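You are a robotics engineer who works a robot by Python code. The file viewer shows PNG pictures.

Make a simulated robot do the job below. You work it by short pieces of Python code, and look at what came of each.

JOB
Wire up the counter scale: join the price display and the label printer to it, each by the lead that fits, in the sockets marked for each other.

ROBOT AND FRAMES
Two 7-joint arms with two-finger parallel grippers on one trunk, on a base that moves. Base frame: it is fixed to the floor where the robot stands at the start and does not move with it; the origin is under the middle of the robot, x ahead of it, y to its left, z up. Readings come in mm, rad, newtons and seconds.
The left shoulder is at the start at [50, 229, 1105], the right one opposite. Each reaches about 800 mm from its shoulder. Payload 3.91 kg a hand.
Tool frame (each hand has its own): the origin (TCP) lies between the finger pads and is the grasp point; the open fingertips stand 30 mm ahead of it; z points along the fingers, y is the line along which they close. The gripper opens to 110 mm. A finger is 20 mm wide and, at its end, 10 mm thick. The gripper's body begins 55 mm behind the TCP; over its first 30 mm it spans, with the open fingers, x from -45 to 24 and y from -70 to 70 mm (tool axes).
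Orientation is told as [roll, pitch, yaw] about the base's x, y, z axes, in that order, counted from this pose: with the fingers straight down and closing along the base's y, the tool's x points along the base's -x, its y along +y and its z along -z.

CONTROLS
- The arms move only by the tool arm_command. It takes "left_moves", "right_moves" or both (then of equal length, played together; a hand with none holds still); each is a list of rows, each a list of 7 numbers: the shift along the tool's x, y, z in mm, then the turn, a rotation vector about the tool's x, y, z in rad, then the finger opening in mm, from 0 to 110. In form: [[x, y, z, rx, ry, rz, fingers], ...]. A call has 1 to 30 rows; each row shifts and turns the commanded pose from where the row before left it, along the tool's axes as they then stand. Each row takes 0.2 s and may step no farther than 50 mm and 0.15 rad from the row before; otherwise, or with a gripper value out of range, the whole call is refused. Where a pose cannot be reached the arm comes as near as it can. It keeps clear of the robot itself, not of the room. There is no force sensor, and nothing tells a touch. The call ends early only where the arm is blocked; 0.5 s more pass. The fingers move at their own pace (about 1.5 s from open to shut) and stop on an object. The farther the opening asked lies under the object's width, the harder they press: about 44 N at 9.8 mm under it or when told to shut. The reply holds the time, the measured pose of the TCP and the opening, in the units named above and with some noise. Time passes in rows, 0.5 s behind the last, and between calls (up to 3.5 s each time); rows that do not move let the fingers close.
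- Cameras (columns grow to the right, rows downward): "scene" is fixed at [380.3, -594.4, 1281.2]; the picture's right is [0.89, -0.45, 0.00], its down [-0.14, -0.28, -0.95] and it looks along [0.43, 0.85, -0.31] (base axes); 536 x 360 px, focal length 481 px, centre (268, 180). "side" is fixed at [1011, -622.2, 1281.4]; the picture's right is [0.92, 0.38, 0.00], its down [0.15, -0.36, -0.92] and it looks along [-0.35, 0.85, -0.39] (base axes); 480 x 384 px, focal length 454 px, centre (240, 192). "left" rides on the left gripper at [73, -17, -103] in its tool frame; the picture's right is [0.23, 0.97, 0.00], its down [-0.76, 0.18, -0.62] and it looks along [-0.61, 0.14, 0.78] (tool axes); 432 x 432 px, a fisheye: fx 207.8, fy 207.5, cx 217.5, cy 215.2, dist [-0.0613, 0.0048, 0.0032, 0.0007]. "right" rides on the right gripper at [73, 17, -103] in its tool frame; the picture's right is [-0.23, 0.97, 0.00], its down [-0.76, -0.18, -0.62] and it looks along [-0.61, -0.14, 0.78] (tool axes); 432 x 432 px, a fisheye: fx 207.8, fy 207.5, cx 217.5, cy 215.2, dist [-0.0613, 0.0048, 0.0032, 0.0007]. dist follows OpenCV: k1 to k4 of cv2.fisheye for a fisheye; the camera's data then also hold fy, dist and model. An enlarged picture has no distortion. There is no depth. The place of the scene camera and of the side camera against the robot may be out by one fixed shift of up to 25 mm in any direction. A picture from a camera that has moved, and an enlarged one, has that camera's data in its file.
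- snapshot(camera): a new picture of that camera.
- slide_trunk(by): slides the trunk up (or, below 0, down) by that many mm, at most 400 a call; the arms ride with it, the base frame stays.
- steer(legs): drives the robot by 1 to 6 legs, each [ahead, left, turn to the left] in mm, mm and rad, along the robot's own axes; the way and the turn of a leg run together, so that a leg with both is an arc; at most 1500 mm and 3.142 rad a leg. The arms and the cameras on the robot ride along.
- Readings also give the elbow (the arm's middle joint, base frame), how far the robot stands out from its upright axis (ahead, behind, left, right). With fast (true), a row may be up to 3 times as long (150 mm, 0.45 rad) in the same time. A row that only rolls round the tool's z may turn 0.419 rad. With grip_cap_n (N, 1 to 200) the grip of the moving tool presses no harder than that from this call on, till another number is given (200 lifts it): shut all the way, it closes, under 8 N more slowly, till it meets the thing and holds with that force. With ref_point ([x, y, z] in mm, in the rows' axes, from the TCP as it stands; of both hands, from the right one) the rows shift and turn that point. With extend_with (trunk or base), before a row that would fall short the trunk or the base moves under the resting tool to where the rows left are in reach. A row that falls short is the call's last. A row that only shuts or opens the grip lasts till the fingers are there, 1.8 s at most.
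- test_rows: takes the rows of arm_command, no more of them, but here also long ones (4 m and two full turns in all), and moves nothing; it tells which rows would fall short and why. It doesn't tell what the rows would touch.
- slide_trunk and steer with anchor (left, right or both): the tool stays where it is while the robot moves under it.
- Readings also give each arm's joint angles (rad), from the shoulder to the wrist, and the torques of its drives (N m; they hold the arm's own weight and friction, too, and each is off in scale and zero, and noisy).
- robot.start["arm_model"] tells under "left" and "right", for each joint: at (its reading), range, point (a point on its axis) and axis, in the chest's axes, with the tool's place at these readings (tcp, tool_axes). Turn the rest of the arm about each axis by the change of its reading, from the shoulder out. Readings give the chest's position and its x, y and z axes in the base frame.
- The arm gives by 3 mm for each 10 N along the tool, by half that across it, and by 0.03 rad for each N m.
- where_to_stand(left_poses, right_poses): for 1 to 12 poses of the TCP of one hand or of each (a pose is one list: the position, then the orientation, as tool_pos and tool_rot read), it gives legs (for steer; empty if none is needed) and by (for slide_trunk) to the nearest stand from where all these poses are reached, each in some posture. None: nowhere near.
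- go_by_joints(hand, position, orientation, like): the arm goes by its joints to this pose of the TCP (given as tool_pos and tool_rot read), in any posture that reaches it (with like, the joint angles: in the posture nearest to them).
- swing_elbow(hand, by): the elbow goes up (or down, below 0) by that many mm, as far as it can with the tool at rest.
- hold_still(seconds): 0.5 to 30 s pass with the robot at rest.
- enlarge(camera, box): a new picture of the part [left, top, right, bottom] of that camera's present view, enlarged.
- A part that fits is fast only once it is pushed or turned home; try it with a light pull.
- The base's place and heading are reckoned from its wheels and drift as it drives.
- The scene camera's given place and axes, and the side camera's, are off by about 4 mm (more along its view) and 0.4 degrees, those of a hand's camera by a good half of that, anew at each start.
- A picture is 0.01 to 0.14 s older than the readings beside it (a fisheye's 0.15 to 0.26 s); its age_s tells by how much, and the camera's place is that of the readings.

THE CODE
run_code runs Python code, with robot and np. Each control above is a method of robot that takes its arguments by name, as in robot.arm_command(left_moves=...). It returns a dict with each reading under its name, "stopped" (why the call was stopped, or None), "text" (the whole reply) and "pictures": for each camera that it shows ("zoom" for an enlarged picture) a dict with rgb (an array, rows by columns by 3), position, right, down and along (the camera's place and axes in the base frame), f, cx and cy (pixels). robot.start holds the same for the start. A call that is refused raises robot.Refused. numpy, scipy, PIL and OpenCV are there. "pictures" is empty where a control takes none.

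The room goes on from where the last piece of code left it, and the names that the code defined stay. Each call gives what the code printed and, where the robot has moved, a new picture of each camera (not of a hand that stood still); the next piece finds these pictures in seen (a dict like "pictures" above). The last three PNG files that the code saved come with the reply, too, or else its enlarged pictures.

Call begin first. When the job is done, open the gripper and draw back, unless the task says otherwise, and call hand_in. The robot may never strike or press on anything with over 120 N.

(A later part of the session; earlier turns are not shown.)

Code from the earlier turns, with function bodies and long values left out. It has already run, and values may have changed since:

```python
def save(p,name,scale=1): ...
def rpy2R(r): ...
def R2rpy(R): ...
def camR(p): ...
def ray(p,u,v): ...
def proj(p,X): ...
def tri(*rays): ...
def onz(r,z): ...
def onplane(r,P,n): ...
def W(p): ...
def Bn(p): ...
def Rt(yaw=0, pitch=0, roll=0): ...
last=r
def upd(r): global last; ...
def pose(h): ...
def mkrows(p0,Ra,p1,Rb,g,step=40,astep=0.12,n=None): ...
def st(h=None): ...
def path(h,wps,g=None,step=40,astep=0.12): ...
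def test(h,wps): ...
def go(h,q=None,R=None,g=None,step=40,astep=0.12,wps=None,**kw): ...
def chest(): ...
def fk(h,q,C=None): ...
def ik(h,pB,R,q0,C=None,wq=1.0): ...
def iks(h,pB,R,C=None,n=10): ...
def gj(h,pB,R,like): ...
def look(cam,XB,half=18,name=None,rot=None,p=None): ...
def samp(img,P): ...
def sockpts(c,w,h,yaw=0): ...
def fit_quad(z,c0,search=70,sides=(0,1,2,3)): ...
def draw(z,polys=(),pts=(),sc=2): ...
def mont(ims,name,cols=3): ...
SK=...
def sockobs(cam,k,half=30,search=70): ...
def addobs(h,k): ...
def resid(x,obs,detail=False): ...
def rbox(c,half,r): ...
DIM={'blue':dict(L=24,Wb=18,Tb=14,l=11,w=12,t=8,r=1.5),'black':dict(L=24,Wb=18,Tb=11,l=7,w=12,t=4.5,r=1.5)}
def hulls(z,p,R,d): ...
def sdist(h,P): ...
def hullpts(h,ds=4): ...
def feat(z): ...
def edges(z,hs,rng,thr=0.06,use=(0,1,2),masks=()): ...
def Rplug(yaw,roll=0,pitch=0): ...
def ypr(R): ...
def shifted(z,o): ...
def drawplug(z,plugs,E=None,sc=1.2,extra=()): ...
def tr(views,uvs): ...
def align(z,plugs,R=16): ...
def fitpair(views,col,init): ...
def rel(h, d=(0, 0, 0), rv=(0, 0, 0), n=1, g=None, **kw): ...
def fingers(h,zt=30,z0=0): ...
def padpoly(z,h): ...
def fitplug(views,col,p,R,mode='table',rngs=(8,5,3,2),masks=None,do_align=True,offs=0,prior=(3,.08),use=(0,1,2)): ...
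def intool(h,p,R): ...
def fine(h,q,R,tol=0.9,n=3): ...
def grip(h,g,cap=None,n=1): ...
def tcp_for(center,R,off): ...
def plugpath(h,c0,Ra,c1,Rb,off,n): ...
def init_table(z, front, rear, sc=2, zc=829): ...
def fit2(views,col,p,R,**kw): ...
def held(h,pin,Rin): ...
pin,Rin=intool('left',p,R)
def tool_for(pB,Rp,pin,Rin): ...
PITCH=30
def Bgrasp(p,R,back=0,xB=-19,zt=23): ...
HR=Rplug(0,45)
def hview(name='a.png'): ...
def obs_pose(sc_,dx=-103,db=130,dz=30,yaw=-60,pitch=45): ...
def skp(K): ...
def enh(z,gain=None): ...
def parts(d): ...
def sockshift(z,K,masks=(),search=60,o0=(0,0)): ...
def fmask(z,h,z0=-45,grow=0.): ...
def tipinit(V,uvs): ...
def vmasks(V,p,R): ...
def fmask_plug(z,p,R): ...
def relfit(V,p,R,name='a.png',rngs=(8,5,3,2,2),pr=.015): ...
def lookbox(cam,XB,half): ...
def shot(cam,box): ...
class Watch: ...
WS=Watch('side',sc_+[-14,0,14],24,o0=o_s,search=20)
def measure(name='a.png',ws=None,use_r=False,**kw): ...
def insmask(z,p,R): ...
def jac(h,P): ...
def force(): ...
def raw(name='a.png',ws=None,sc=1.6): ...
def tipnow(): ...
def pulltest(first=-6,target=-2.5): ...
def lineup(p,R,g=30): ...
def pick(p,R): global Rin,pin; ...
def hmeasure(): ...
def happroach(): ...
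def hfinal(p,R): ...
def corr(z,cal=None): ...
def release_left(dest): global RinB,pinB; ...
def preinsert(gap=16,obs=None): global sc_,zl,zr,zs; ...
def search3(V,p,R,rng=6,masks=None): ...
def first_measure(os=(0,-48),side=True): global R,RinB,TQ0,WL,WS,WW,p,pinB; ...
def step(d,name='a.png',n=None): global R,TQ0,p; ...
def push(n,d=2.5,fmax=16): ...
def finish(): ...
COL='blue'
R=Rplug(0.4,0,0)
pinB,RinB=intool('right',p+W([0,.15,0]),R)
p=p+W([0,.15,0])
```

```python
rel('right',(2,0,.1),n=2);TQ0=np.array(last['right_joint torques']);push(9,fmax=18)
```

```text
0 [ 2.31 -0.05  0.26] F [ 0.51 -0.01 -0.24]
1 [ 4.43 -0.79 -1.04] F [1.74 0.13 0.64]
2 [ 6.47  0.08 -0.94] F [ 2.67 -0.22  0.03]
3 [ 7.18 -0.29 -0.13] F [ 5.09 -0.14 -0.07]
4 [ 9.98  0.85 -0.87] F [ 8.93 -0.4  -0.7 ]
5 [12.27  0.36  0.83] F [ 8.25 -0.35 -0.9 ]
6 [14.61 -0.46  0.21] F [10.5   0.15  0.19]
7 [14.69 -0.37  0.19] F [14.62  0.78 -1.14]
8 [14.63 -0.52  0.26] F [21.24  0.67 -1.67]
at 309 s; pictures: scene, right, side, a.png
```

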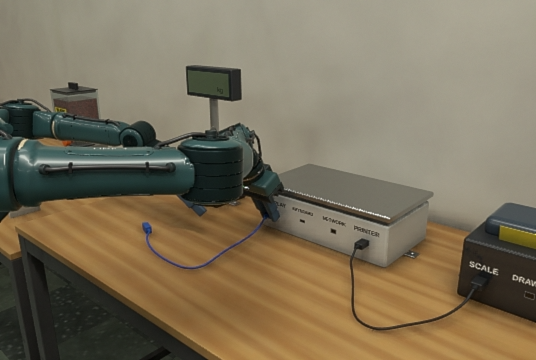

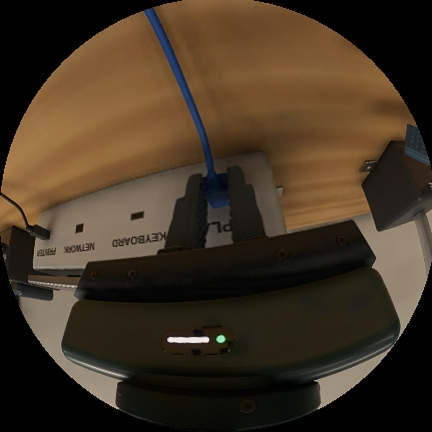

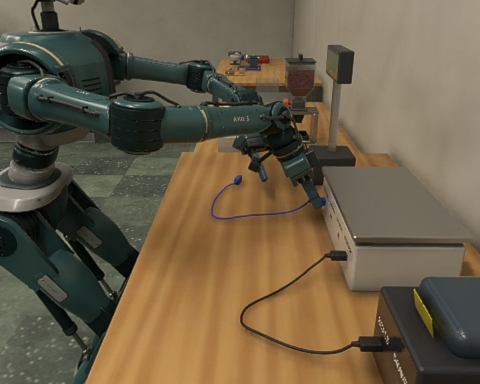

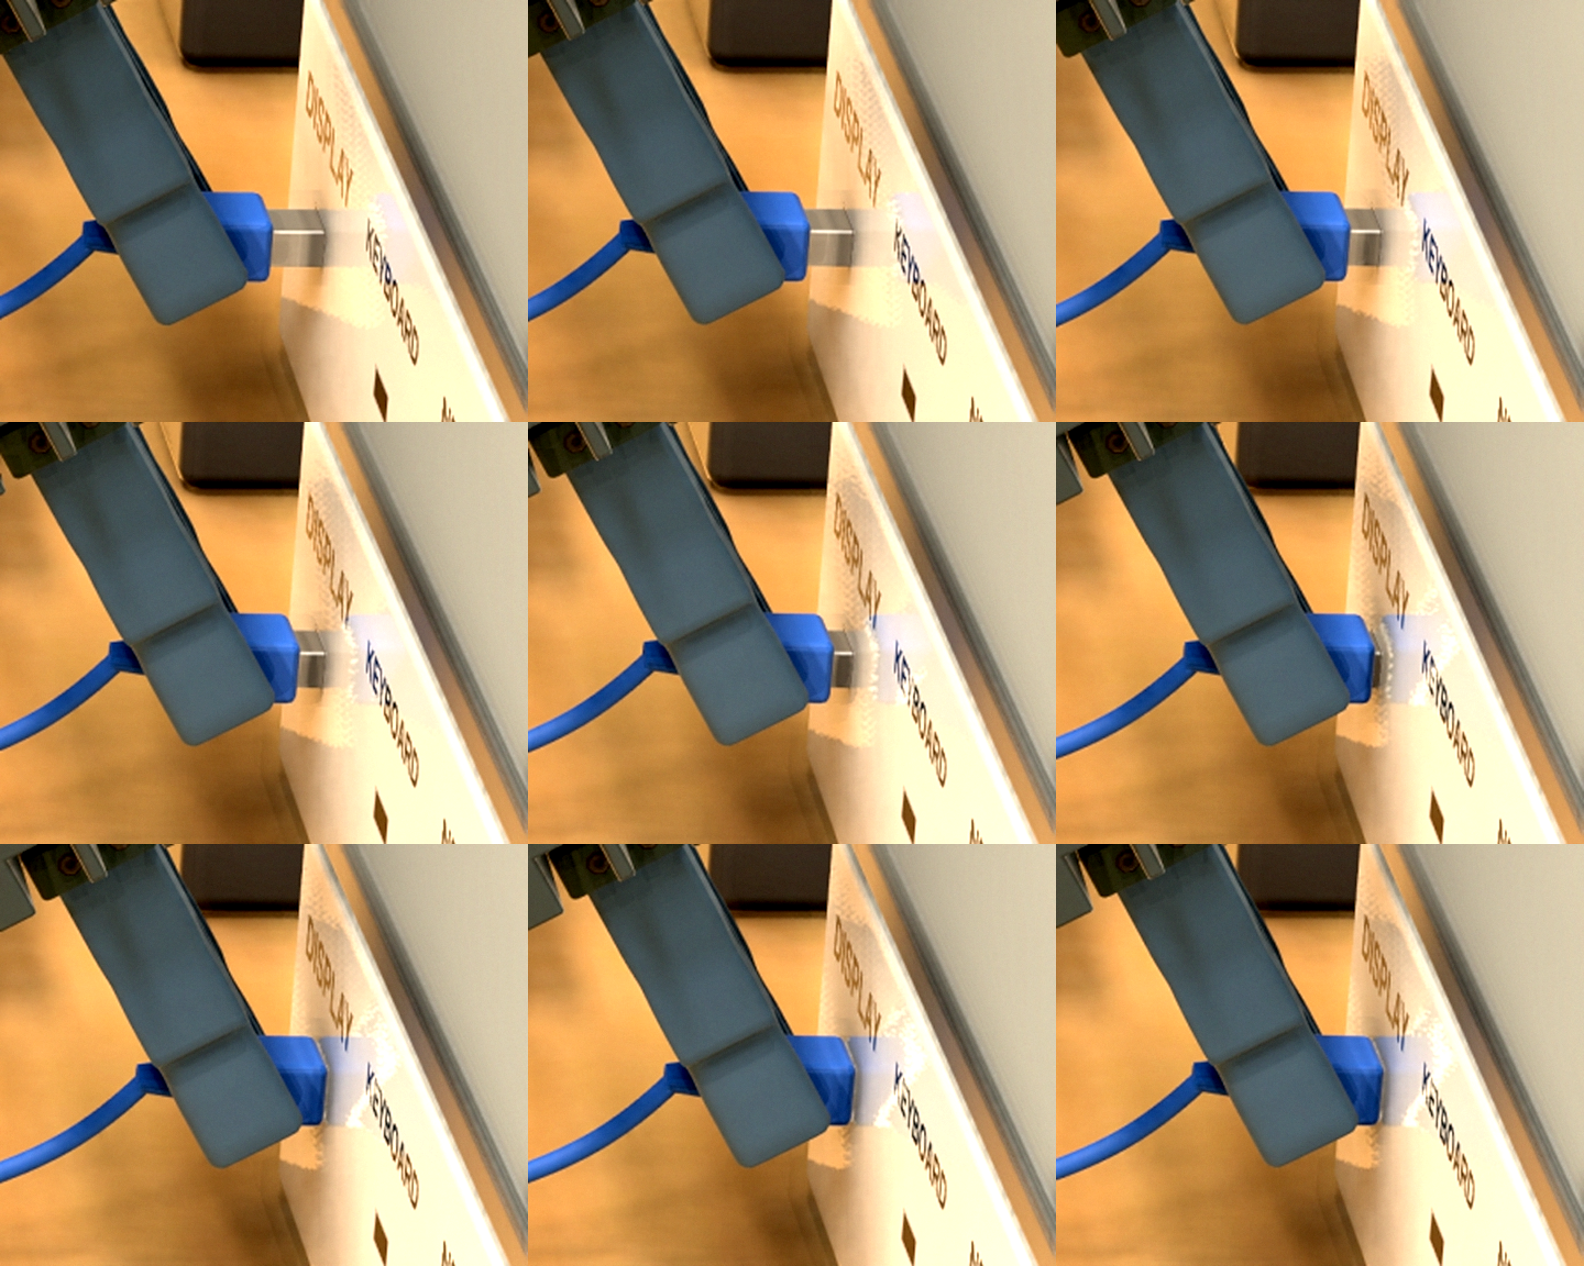

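```python
finish()
go('right',[690,-120,1000],Rt(0,25))
go('left',wps=[([740,150,960],Rt(-45,35)),([700,220,980],Rt(0,10))],g=34);st()
```

```text
[14.63 -0.5   0.25] [10.17 -0.01 -0.12]
-6.5 [14.63 -0.5   0.25] [7.12 0.2  1.19]
-7.5 [14.63 -0.43  0.15] [ 5.8  -0.32  1.29]
-8.5 [14.74 -0.47  0.3 ] [ 3.11 -0.44  1.01]
-9.5 [14.64 -0.52  0.28] [-0.52 -0.08  1.82]
-10.5 [14.67 -0.45  0.36] [-0.78 -0.28  1.53]
-11.5 [14.71 -0.41  0.35] [-3.91  0.27  1.83]
pull [-4.41 -0.1   1.88]
[ 8.76 -0.83  0.1 ]
[ 0.33 -0.01  0.86]
33.7
left B [700.7  219.59 980.5 ] z [ 0.18 -0.   -0.98] y [ 0.  1. -0.] grip 33.6 elbow [ 568.74  506.   1147.1 ] q [ 1.71  0.43 -1.55  1.73  1.54 -1.58  1.29]
right B [ 691.23 -120.58  997.1 ] z [ 0.42  0.   -0.91] y [-0.  1.  0.] grip 33.7 elbow [ 415.75 -346.01 1129.9 ] q [ 1.74  1.18 -1.55  2.09  1.38 -1.42  0.92]
at 321 s; pictures: scene, right, left, side, a.png
```

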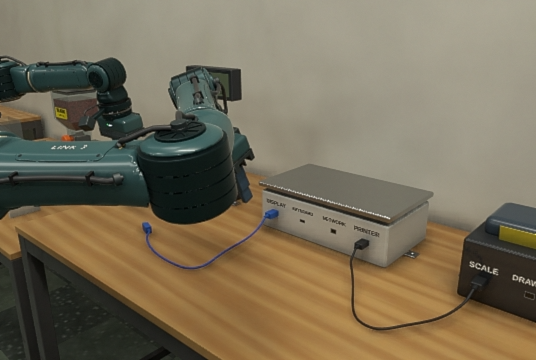

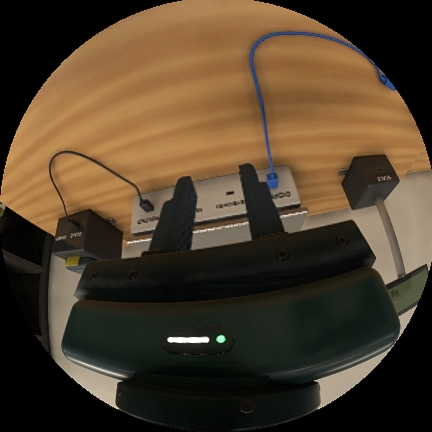

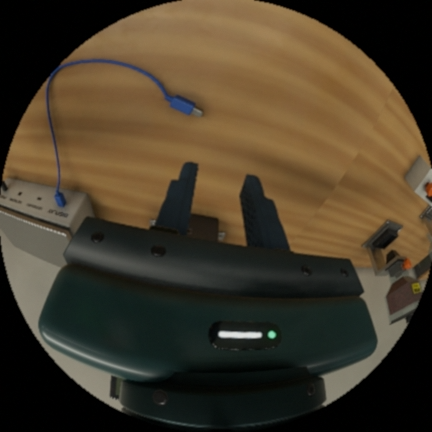

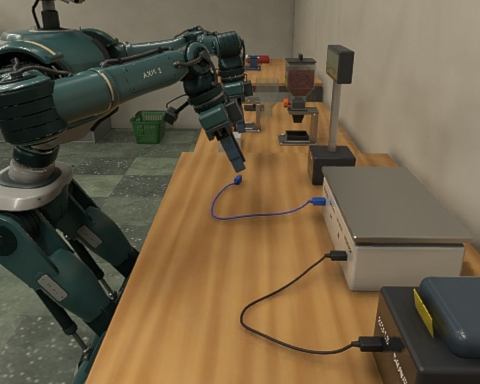

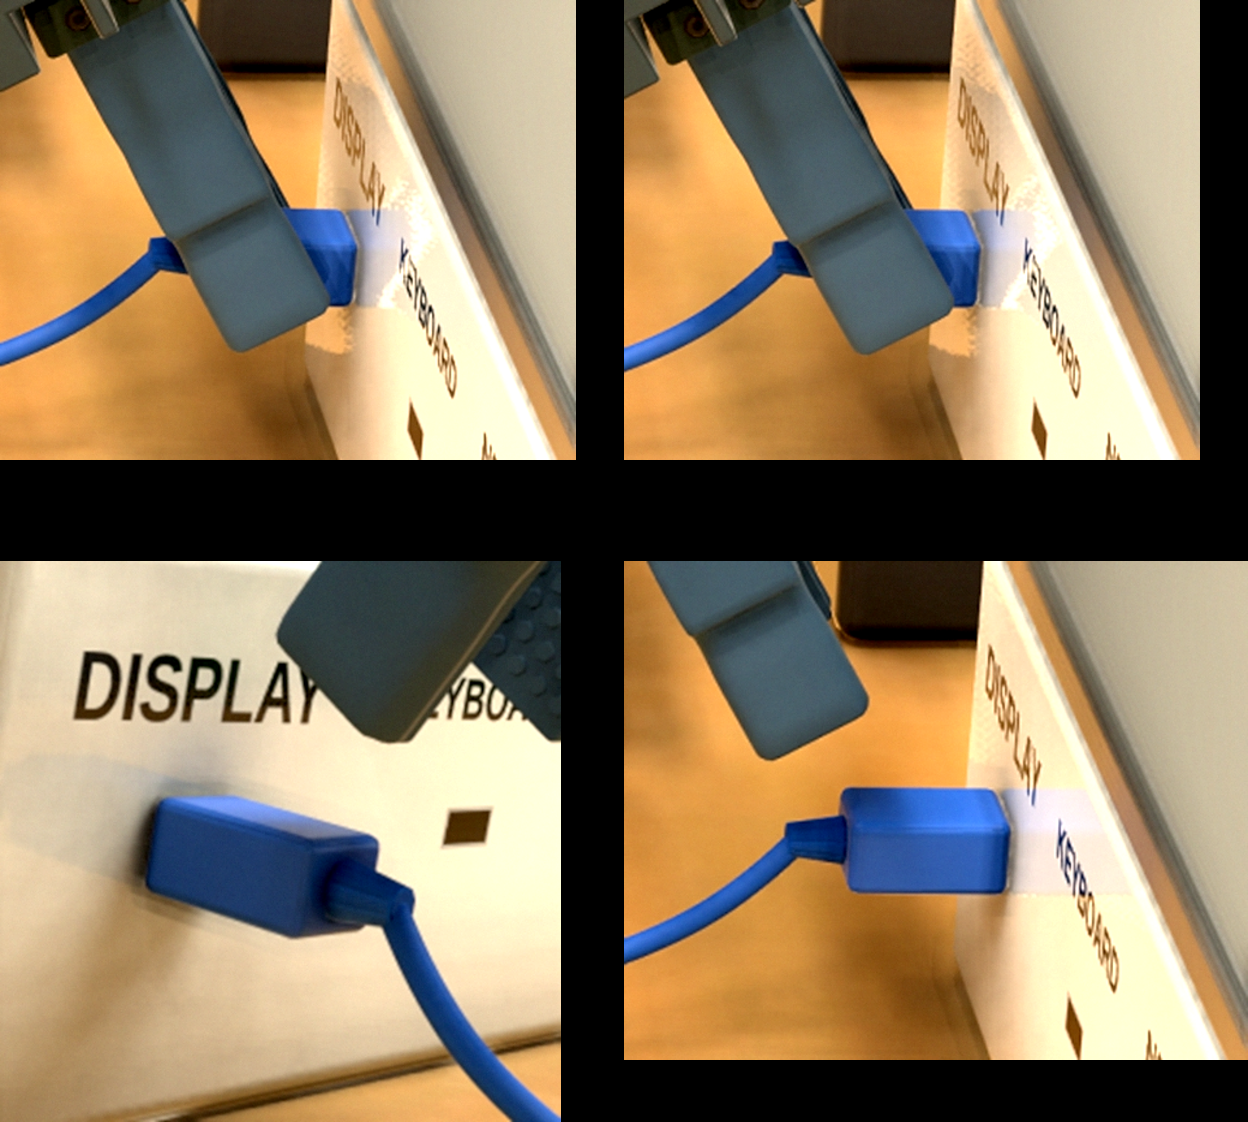

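```python
pl=corr(dict(seen['left'],tool=pose('left'),cam='left'))
a=Bn(onz(ray(pl,202,113),829));b=Bn(onz(ray(pl,167,98),829));print(a,b)
yaw=np.degrees(np.arctan2(*(a-b)[1::-1]));dirv=(a-b)/np.linalg.norm(a-b);sh=a-12*dirv;print(yaw)
z0=corr(look('left',sh-10*dirv,32))
p,R=W(sh),Rplug(yaw,90)
p,R,off,E=fit2([z0],COL,p,R,do_align=30,prior=(3,.2));print(Bn(p),ypr(R))
drawplug(z0,[(p,R,DIM[COL])],E[0],1.4).save('b.png')
p,R=lineup(p,R,g=30)
```

```text
[703.   193.23 829.  ] [689.94 147.49 829.  ]
74.06376538715853
[700.36 181.7  828.71] [71.96 -0.17 88.85]
[699.03 181.39 828.92] [72.03 -0.62 90.46] [ 2.94  0.3  61.18]
[698.93 181.21 829.35] [71.98 -1.   90.63] [ 3.54 -1.15 38.66]
left B [698.9  184.98 868.  ] z [ 0. -0. -1.] y [-0.95  0.31 -0.  ] grip 30.0 elbow [ 587.38  458.14 1084.9 ] q [ 1.51  0.29 -1.63  1.53  1.51 -1.49  2.5 ]
at 327 s; pictures: scene, left, side, b.png, a.png
```

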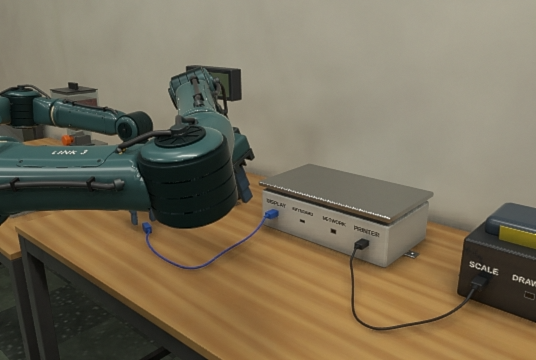

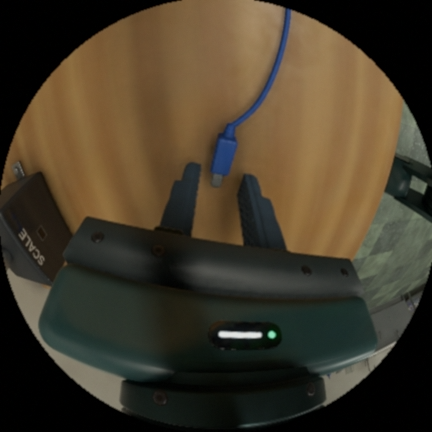

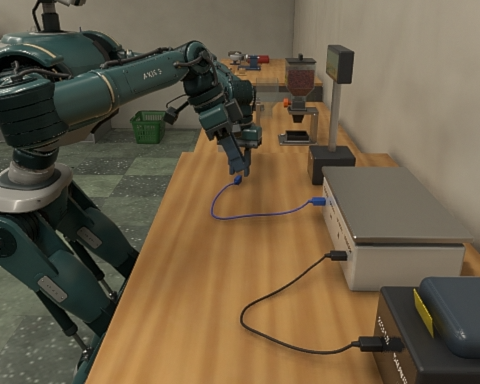

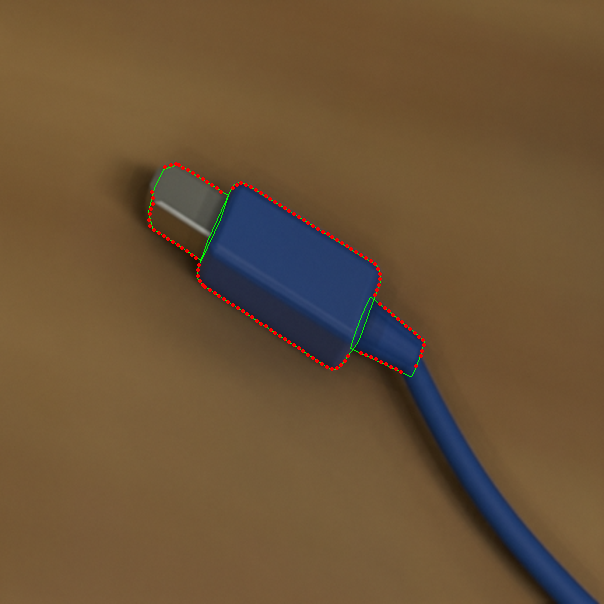

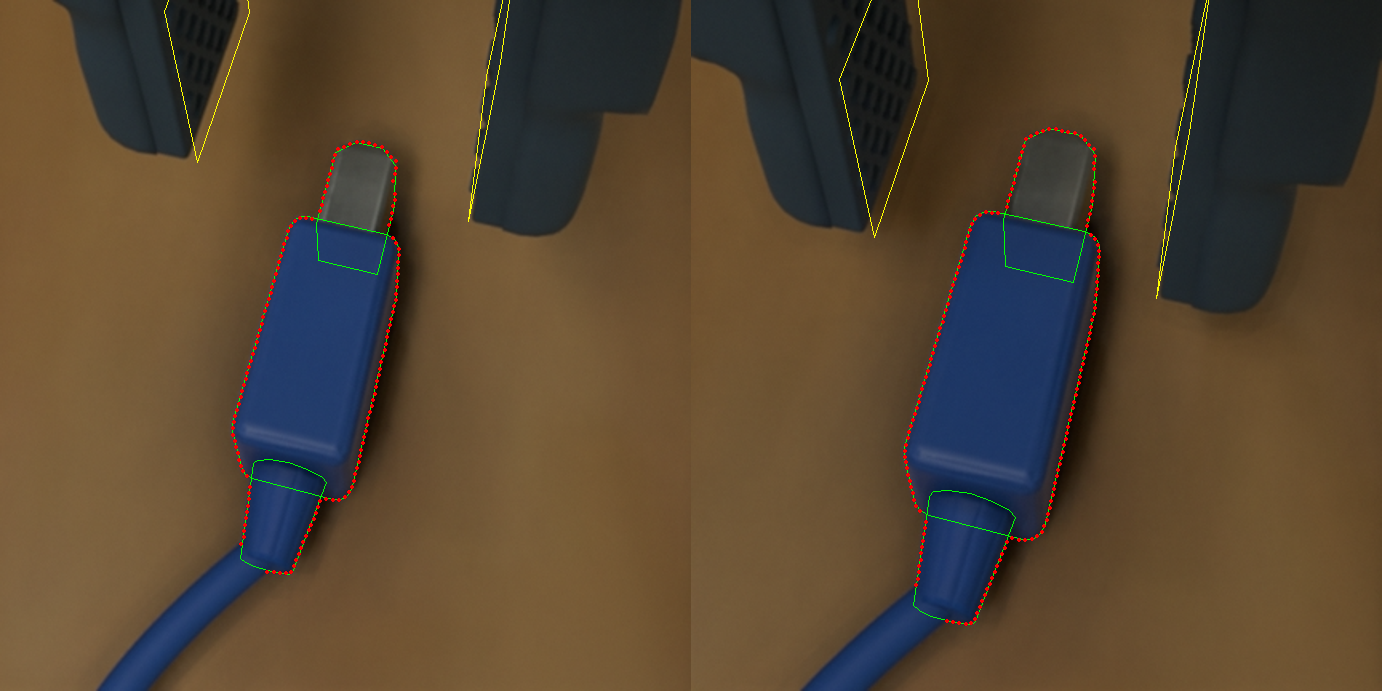

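```python
pick(p,R);pin[1]=0
HP=np.array([750,150,910.])
wp=[tool_for([730,165,885],Rplug(40,90),pin,Rin),tool_for([748,152,905],Rplug(0,80),pin,Rin),tool_for(HP,HR,pin,Rin)]
t=test('left',wp)
if 'every row' in t['text'] and 11.5<last['left_grip_width']<14.5:
    r=go('left',wps=wp,step=10,astep=.07);st()
```

```text
left B [698.88 183.05 854.9 ] z [ 0. -0. -1.] y [-0.95  0.31 -0.  ] grip 30.0 elbow [ 582.85  459.74 1080.  ] q [ 1.49  0.28 -1.65  1.51  1.5  -1.47  2.5 ]
[ 1.71 -0.58 25.55]
in tool [ 3.57 -0.29 27.54]
12.8
[ 3.44  0.16 25.88] [72.05 -0.51 90.84]
every row is in reach
left B [756.2  168.81 928.5 ] z [-0.01 -0.71 -0.7 ] y [ 0.    0.7  -0.71] grip 12.8 elbow [ 552.01  519.92 1022.1 ] q [ 1.23  0.49 -1.21  1.43  1.79 -1.12  0.77]
right B [ 692.27 -120.13  998.3 ] z [ 0.42  0.   -0.91] y [-0.  1.  0.] grip 33.7 elbow [ 413.74 -344.56 1134.3 ] q [ 1.72  1.18 -1.54  2.09  1.36 -1.42  0.92]
at 337 s; pictures: scene, left, side, a.png
```

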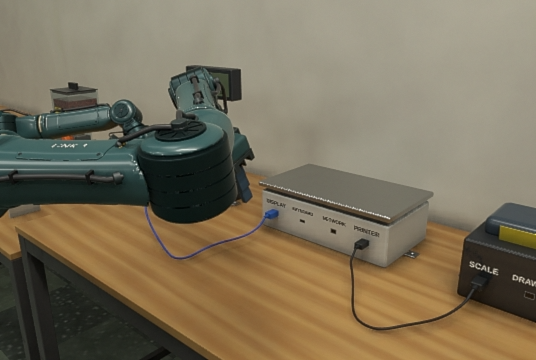

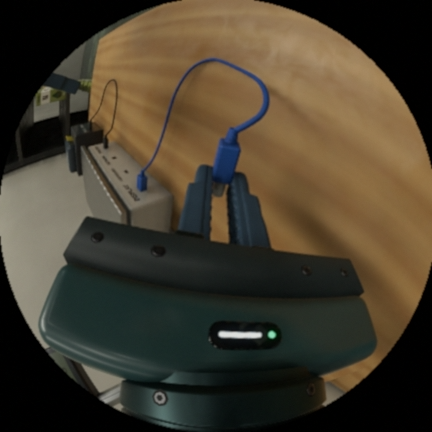

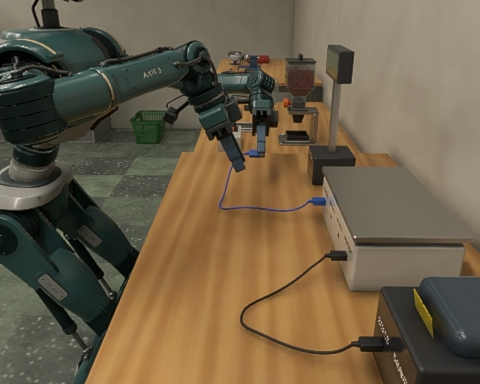

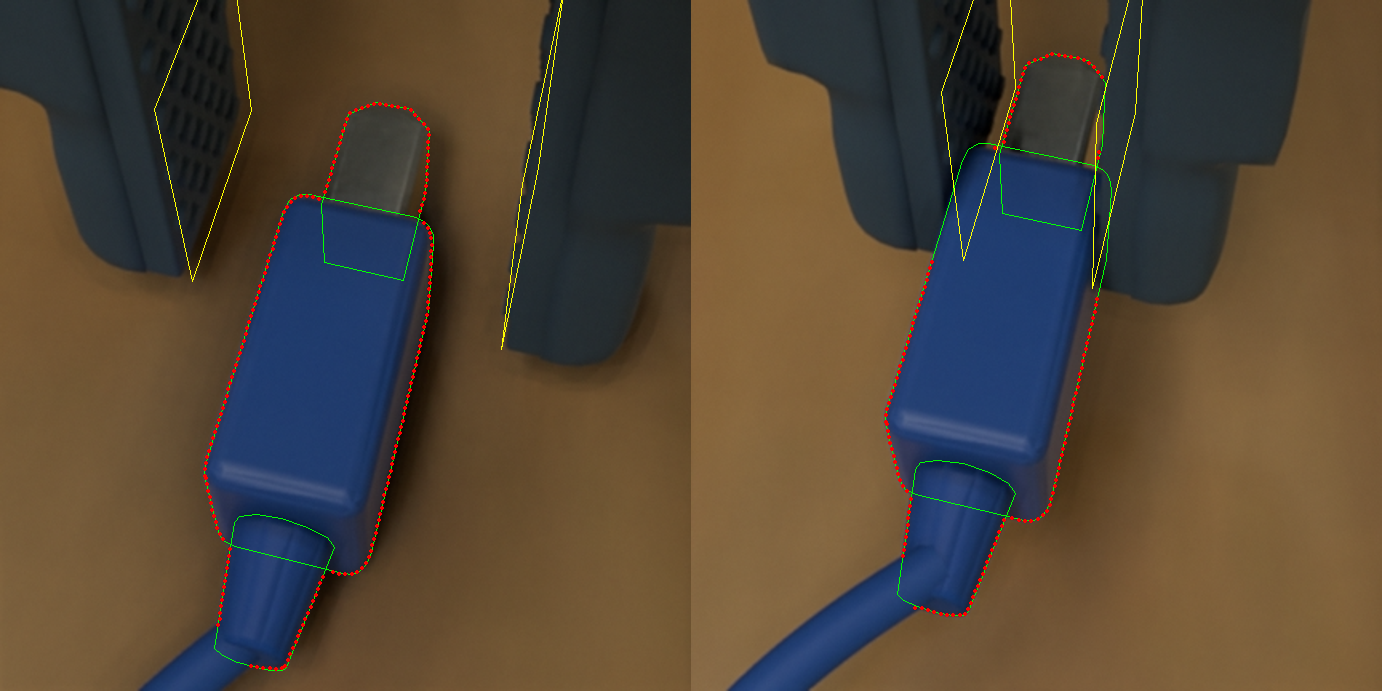

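```python
p,R=happroach();import shutil;shutil.copy('a.png','b.png')
tp,tR=pose('right');e=R.T@(tp+23*tR[:,2]-p)
if np.abs(e-np.array([-26,0.3,12])).max()<3: p,R=hfinal(p,R)
```

```text
seen minus told (plug frame) [-0.05 -0.25 -1.27] depth diff 2.56 [ 0.23  0.12 45.52] [-0.79 -0.01 44.61]
grip point in plug frame [-41.06   0.6   40.45]
seen minus told (plug frame) [-0.78 -0.65 -2.31] depth diff 2.27 [ 0.23  0.12 45.52] [-0.6   0.07 44.47]
grip point in plug frame [-27.12   0.75  12.34]
seen minus told (plug frame) [-0.4   0.74 -1.28] depth diff 0.71 [ 0.23  0.12 45.52] [-0.13  0.37 44.49]
grip point in plug frame [-18.93   0.46  -1.49]
at 344 s; pictures: scene, right, side, b.png, a.png
```

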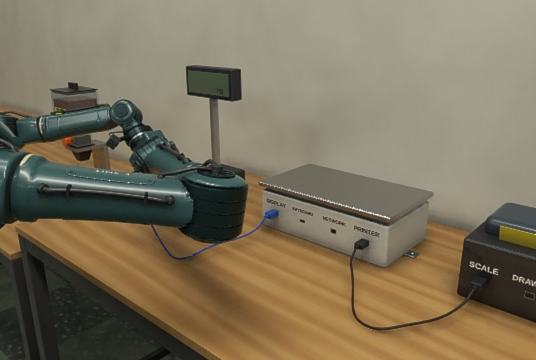

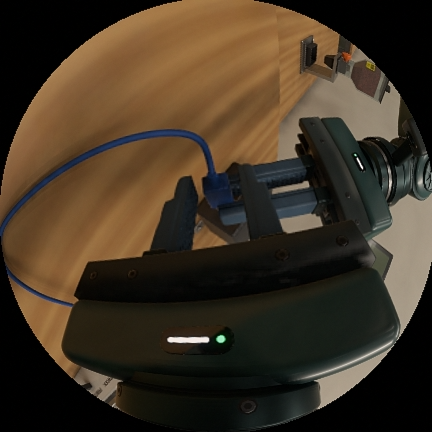

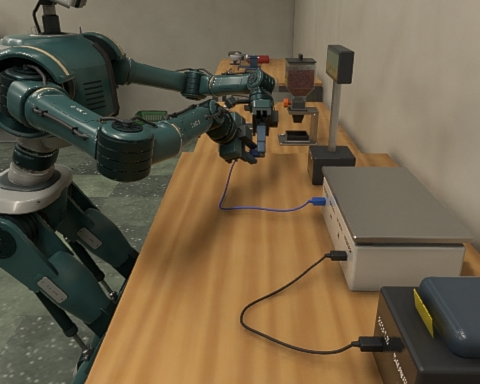

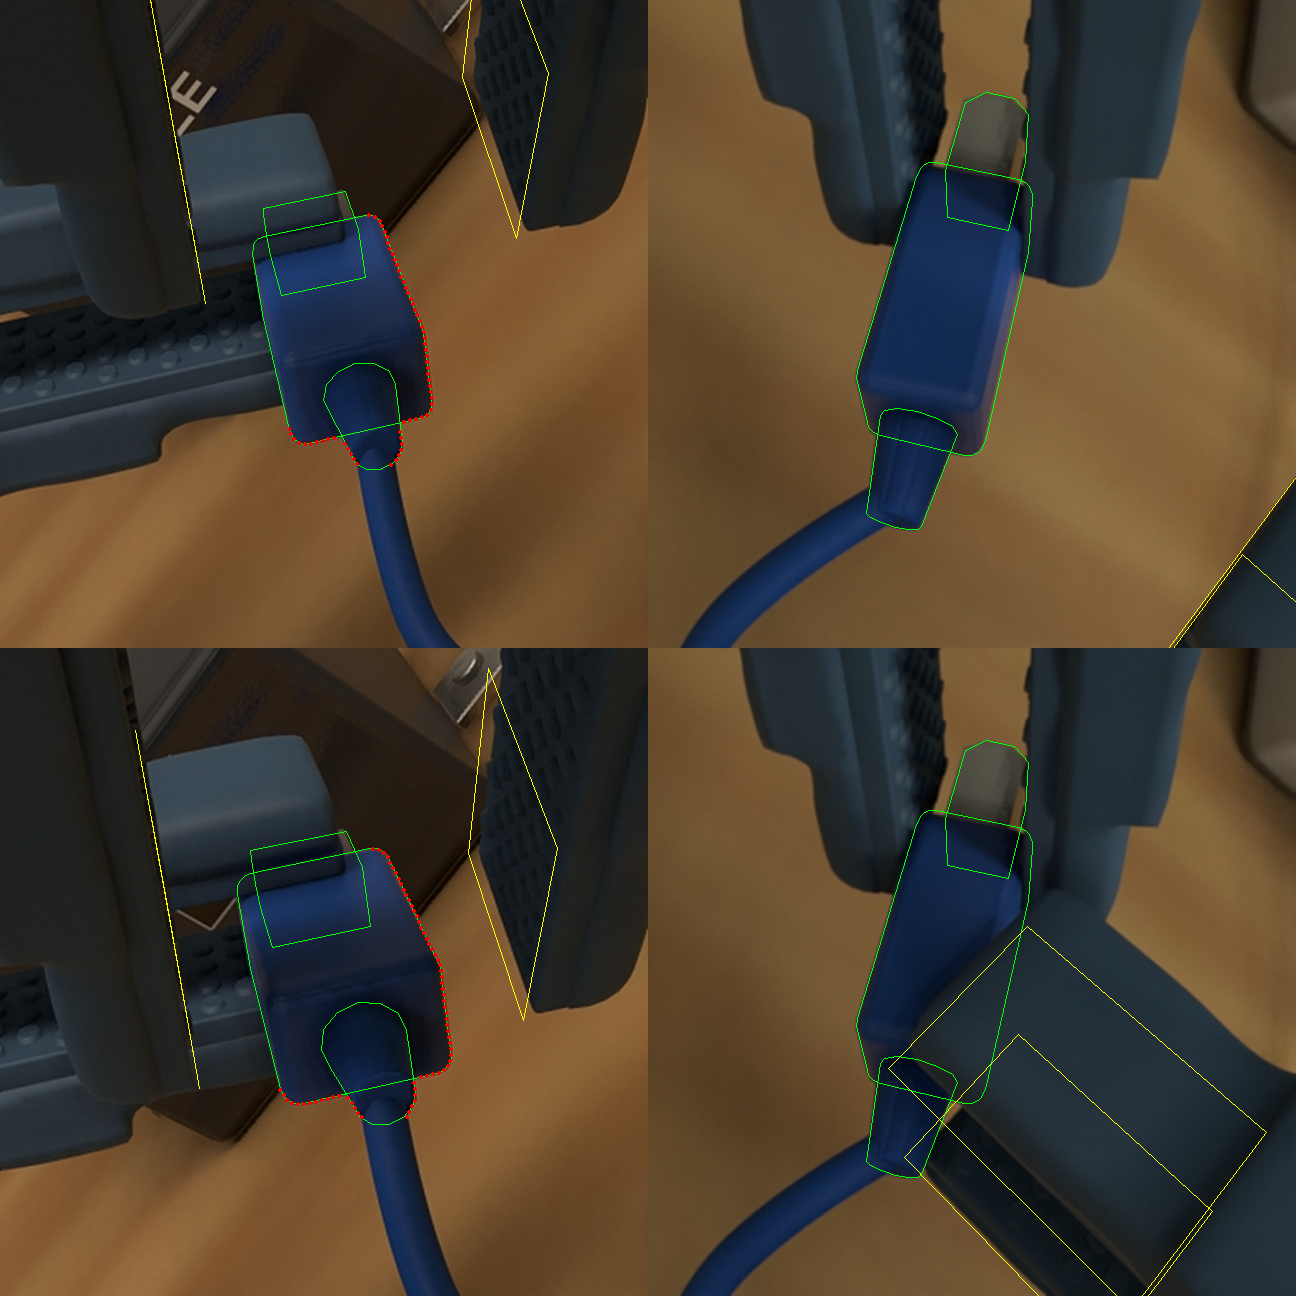

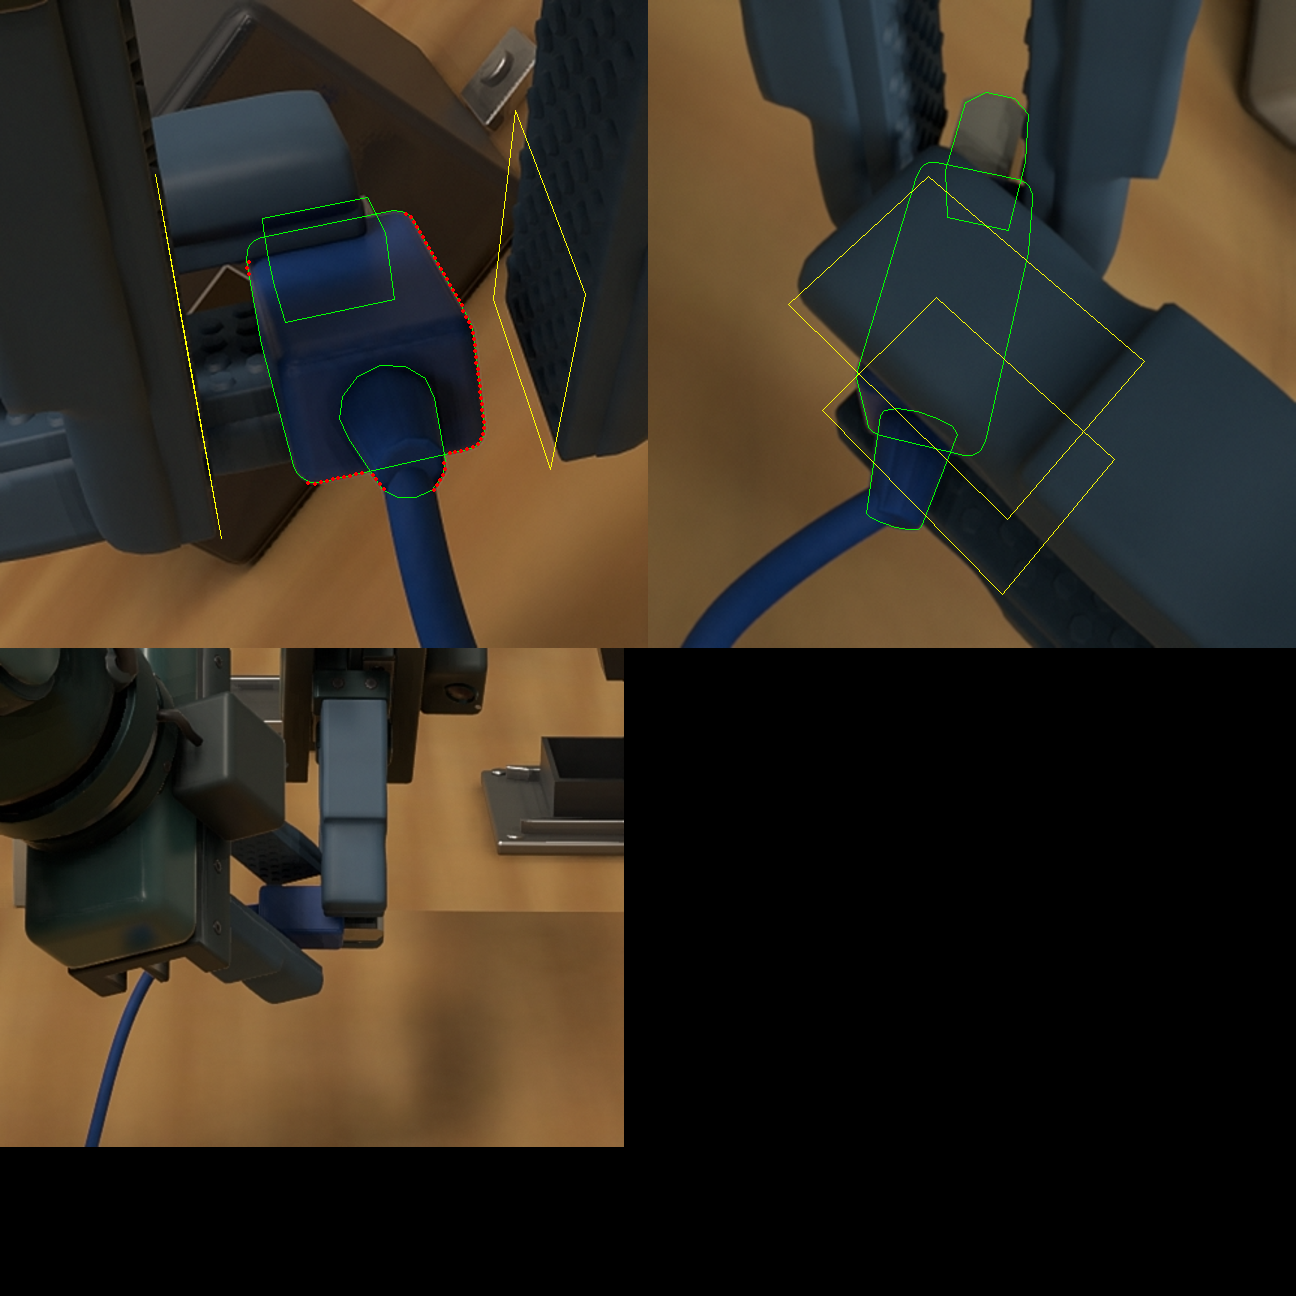

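```python
grip('right',0,200,4);print(last['right_grip_width'],last['left_grip_width'])
assert 15<last['right_grip_width']<18.5
release_left([790,160,885])
go('left',[745,400,970],Rt(-30,25,-20));K='disp'
q,Rq=tool_for(SK[K]['c']+[-30,0,0],Rplug(0,0),pinB,RinB)
t=test('right',[(q,Rt(0,PITCH)),(q+[40,0,0],Rt(0,PITCH))]);print(ik('right',q+[40,0,0],Rt(0,PITCH),last['right_joint angles']))
```

```text
16.9 12.8
25.8 16.9
left B [747.68 323.69 979.1 ] z [-0.01 -0.71 -0.7 ] y [ 0.    0.7  -0.71] grip 25.8 elbow [ 499.95  608.31 1038.8 ] q [ 1.27  0.82 -1.07  1.5   1.99 -1.37  0.61]
right B [761.41 160.05 903.5 ] z [ 0.5   0.   -0.87] y [-0.  1.  0.] grip 17.0 elbow [ 583.8  -126.56 1110.5 ] q [ 1.62  0.26 -1.72  1.63  1.09 -1.34  1.46]
[-18.73  -0.62  33.09] [ 0.27 -1.49 -0.4 ]
every row is in reach
(array([ 1.41, -0.06, -1.49,  0.92,  0.94, -1.26,  1.05]), np.float64(0.00287292526855322), np.float64(0.34385789612455897))
at 354 s; pictures: scene, right, left, side, a.png
```

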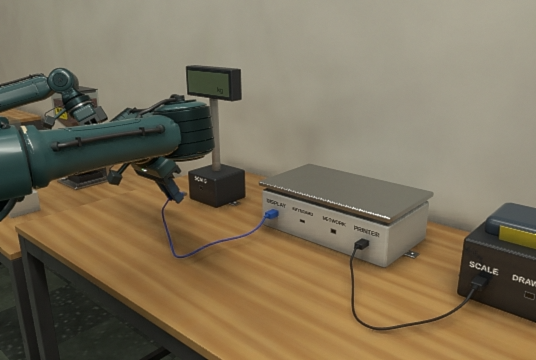

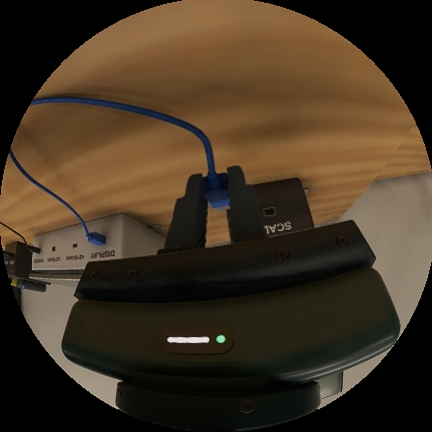

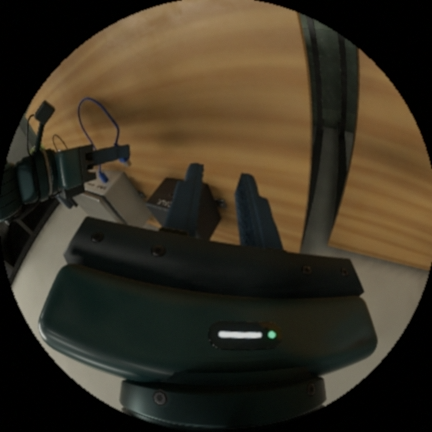

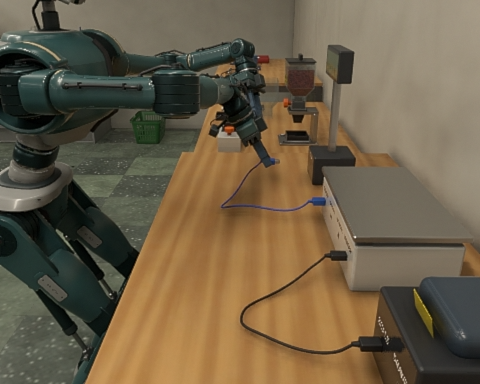

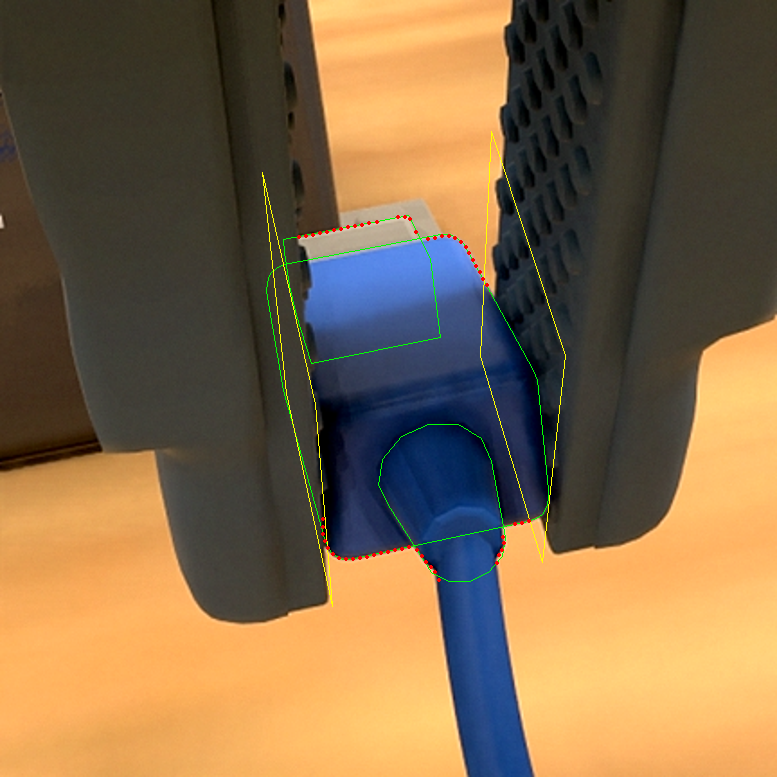

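```python
pinB=pinB+np.array([1.8,0.6,-2.6])
preinsert(gap=18)
```

```text
every row is in reach
left B [785.27 337.93 897.1 ] z [ 0.35 -0.61 -0.71] y [ 0.87  0.5  -0.  ] grip 59.8 elbow [ 467.39  619.53 1007.5 ] q [ 1.05  0.89 -1.08  1.63  1.6  -0.95 -0.49]
right B [826.39 205.55 883.3 ] z [ 0.5   0.   -0.87] y [-0.  1.  0.] grip 17.0 elbow [ 590.2   -57.06 1087.6 ] q [ 1.53  0.03 -1.71  1.18  1.09 -1.23  1.26]
at 360 s; pictures: scene, right, left, side, a.png
```

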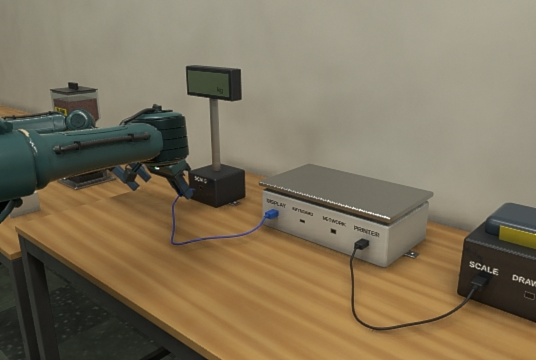

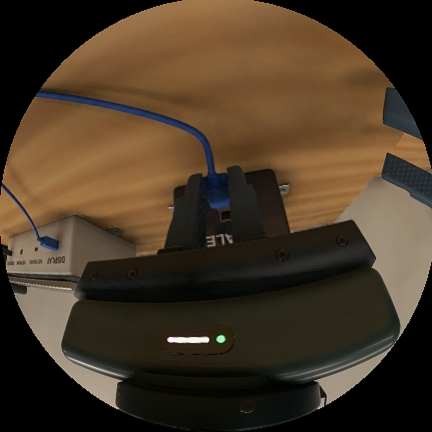

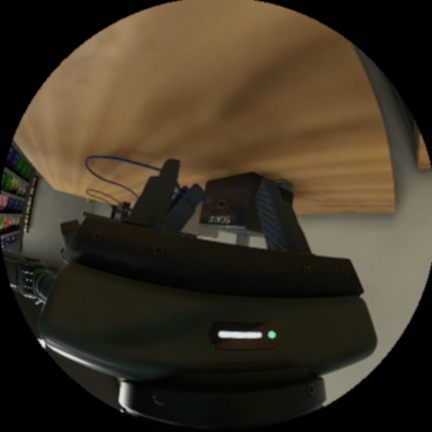

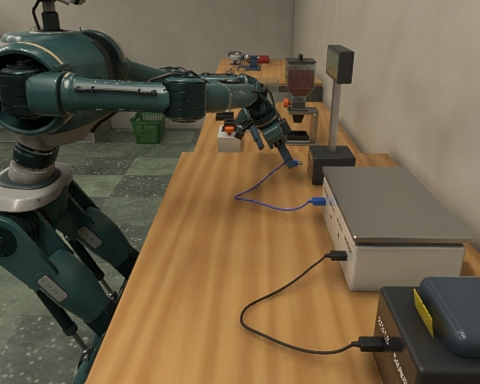

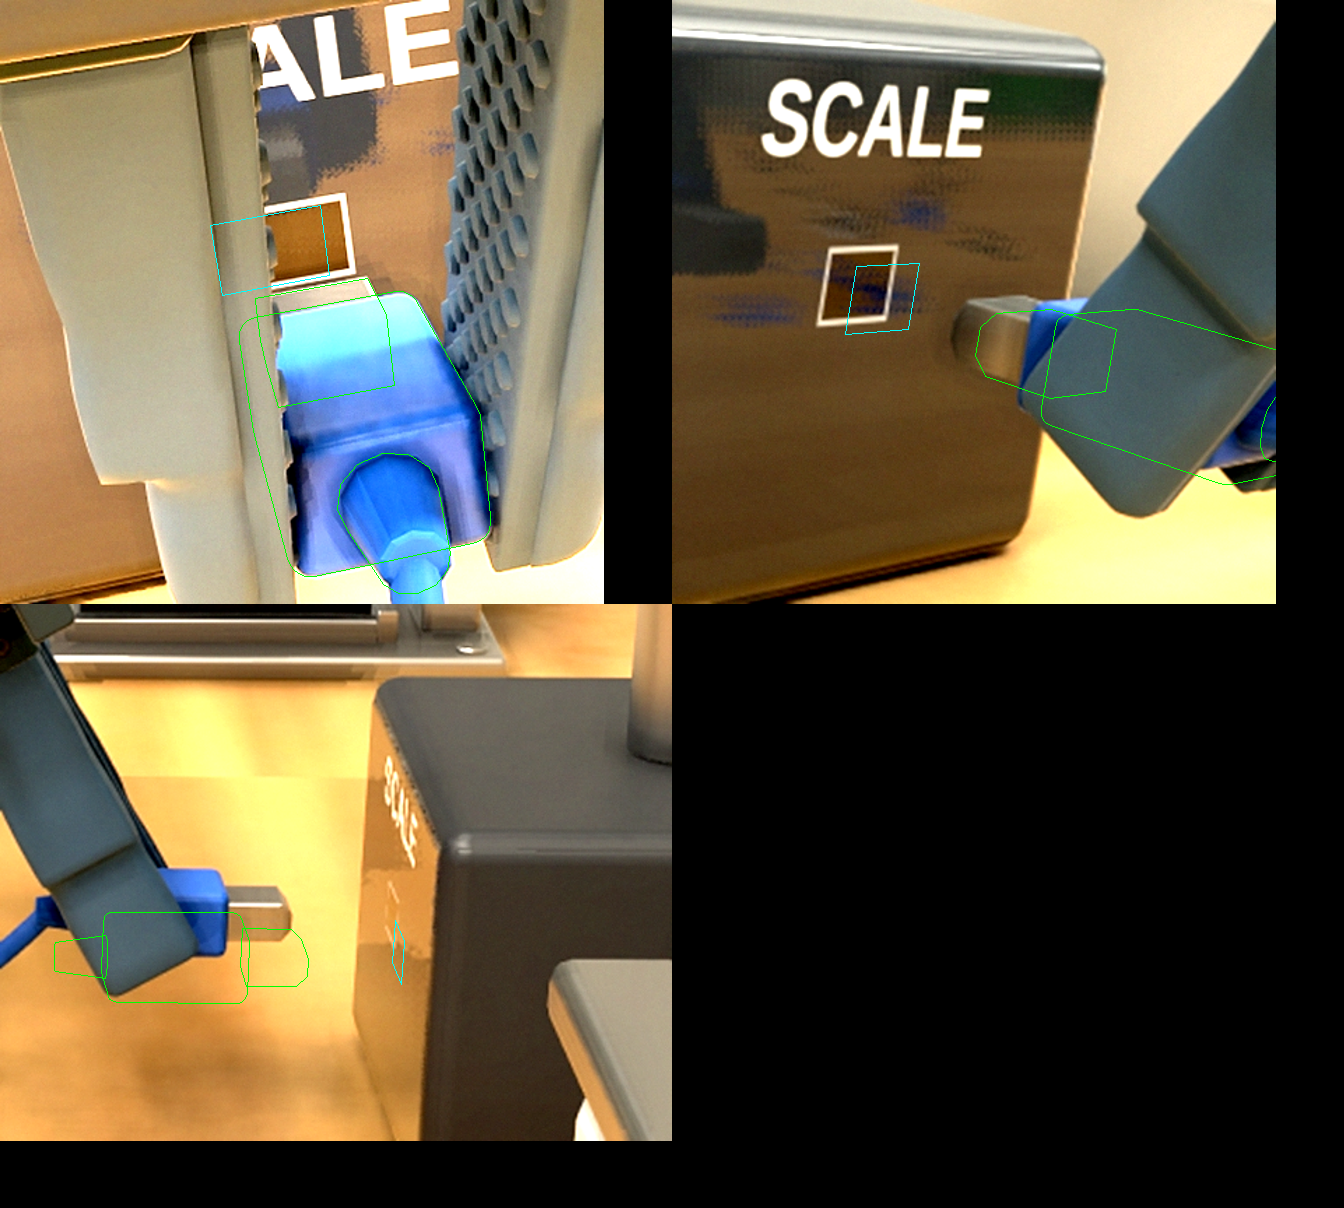

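```python
_ss=sockshift
def sockshift(z,K,masks=(),search=60,o0=(0,0)):
    if 'cam' not in z and K=='disp': search=min(search,5)
    return _ss(z,K,masks,search,o0)
tip=first_measure(os=(-3.6,-27))
zz=WS.get();draw(enh(zz),[(proj(zz,skp(K)),'cyan')],sc=5).crop((1100,700,1700,1400)).save('b.png')
```

```text
[ -3.5 -24.4]
[-17.6  -9.4] [14.4 -4. ]
tip rel socket [-21.31   0.52   0.25] ypr [ 0.43  0.62 -0.  ]
[-15.5    2.4   28.53]
at 360 s; pictures: a.png, b.png
```

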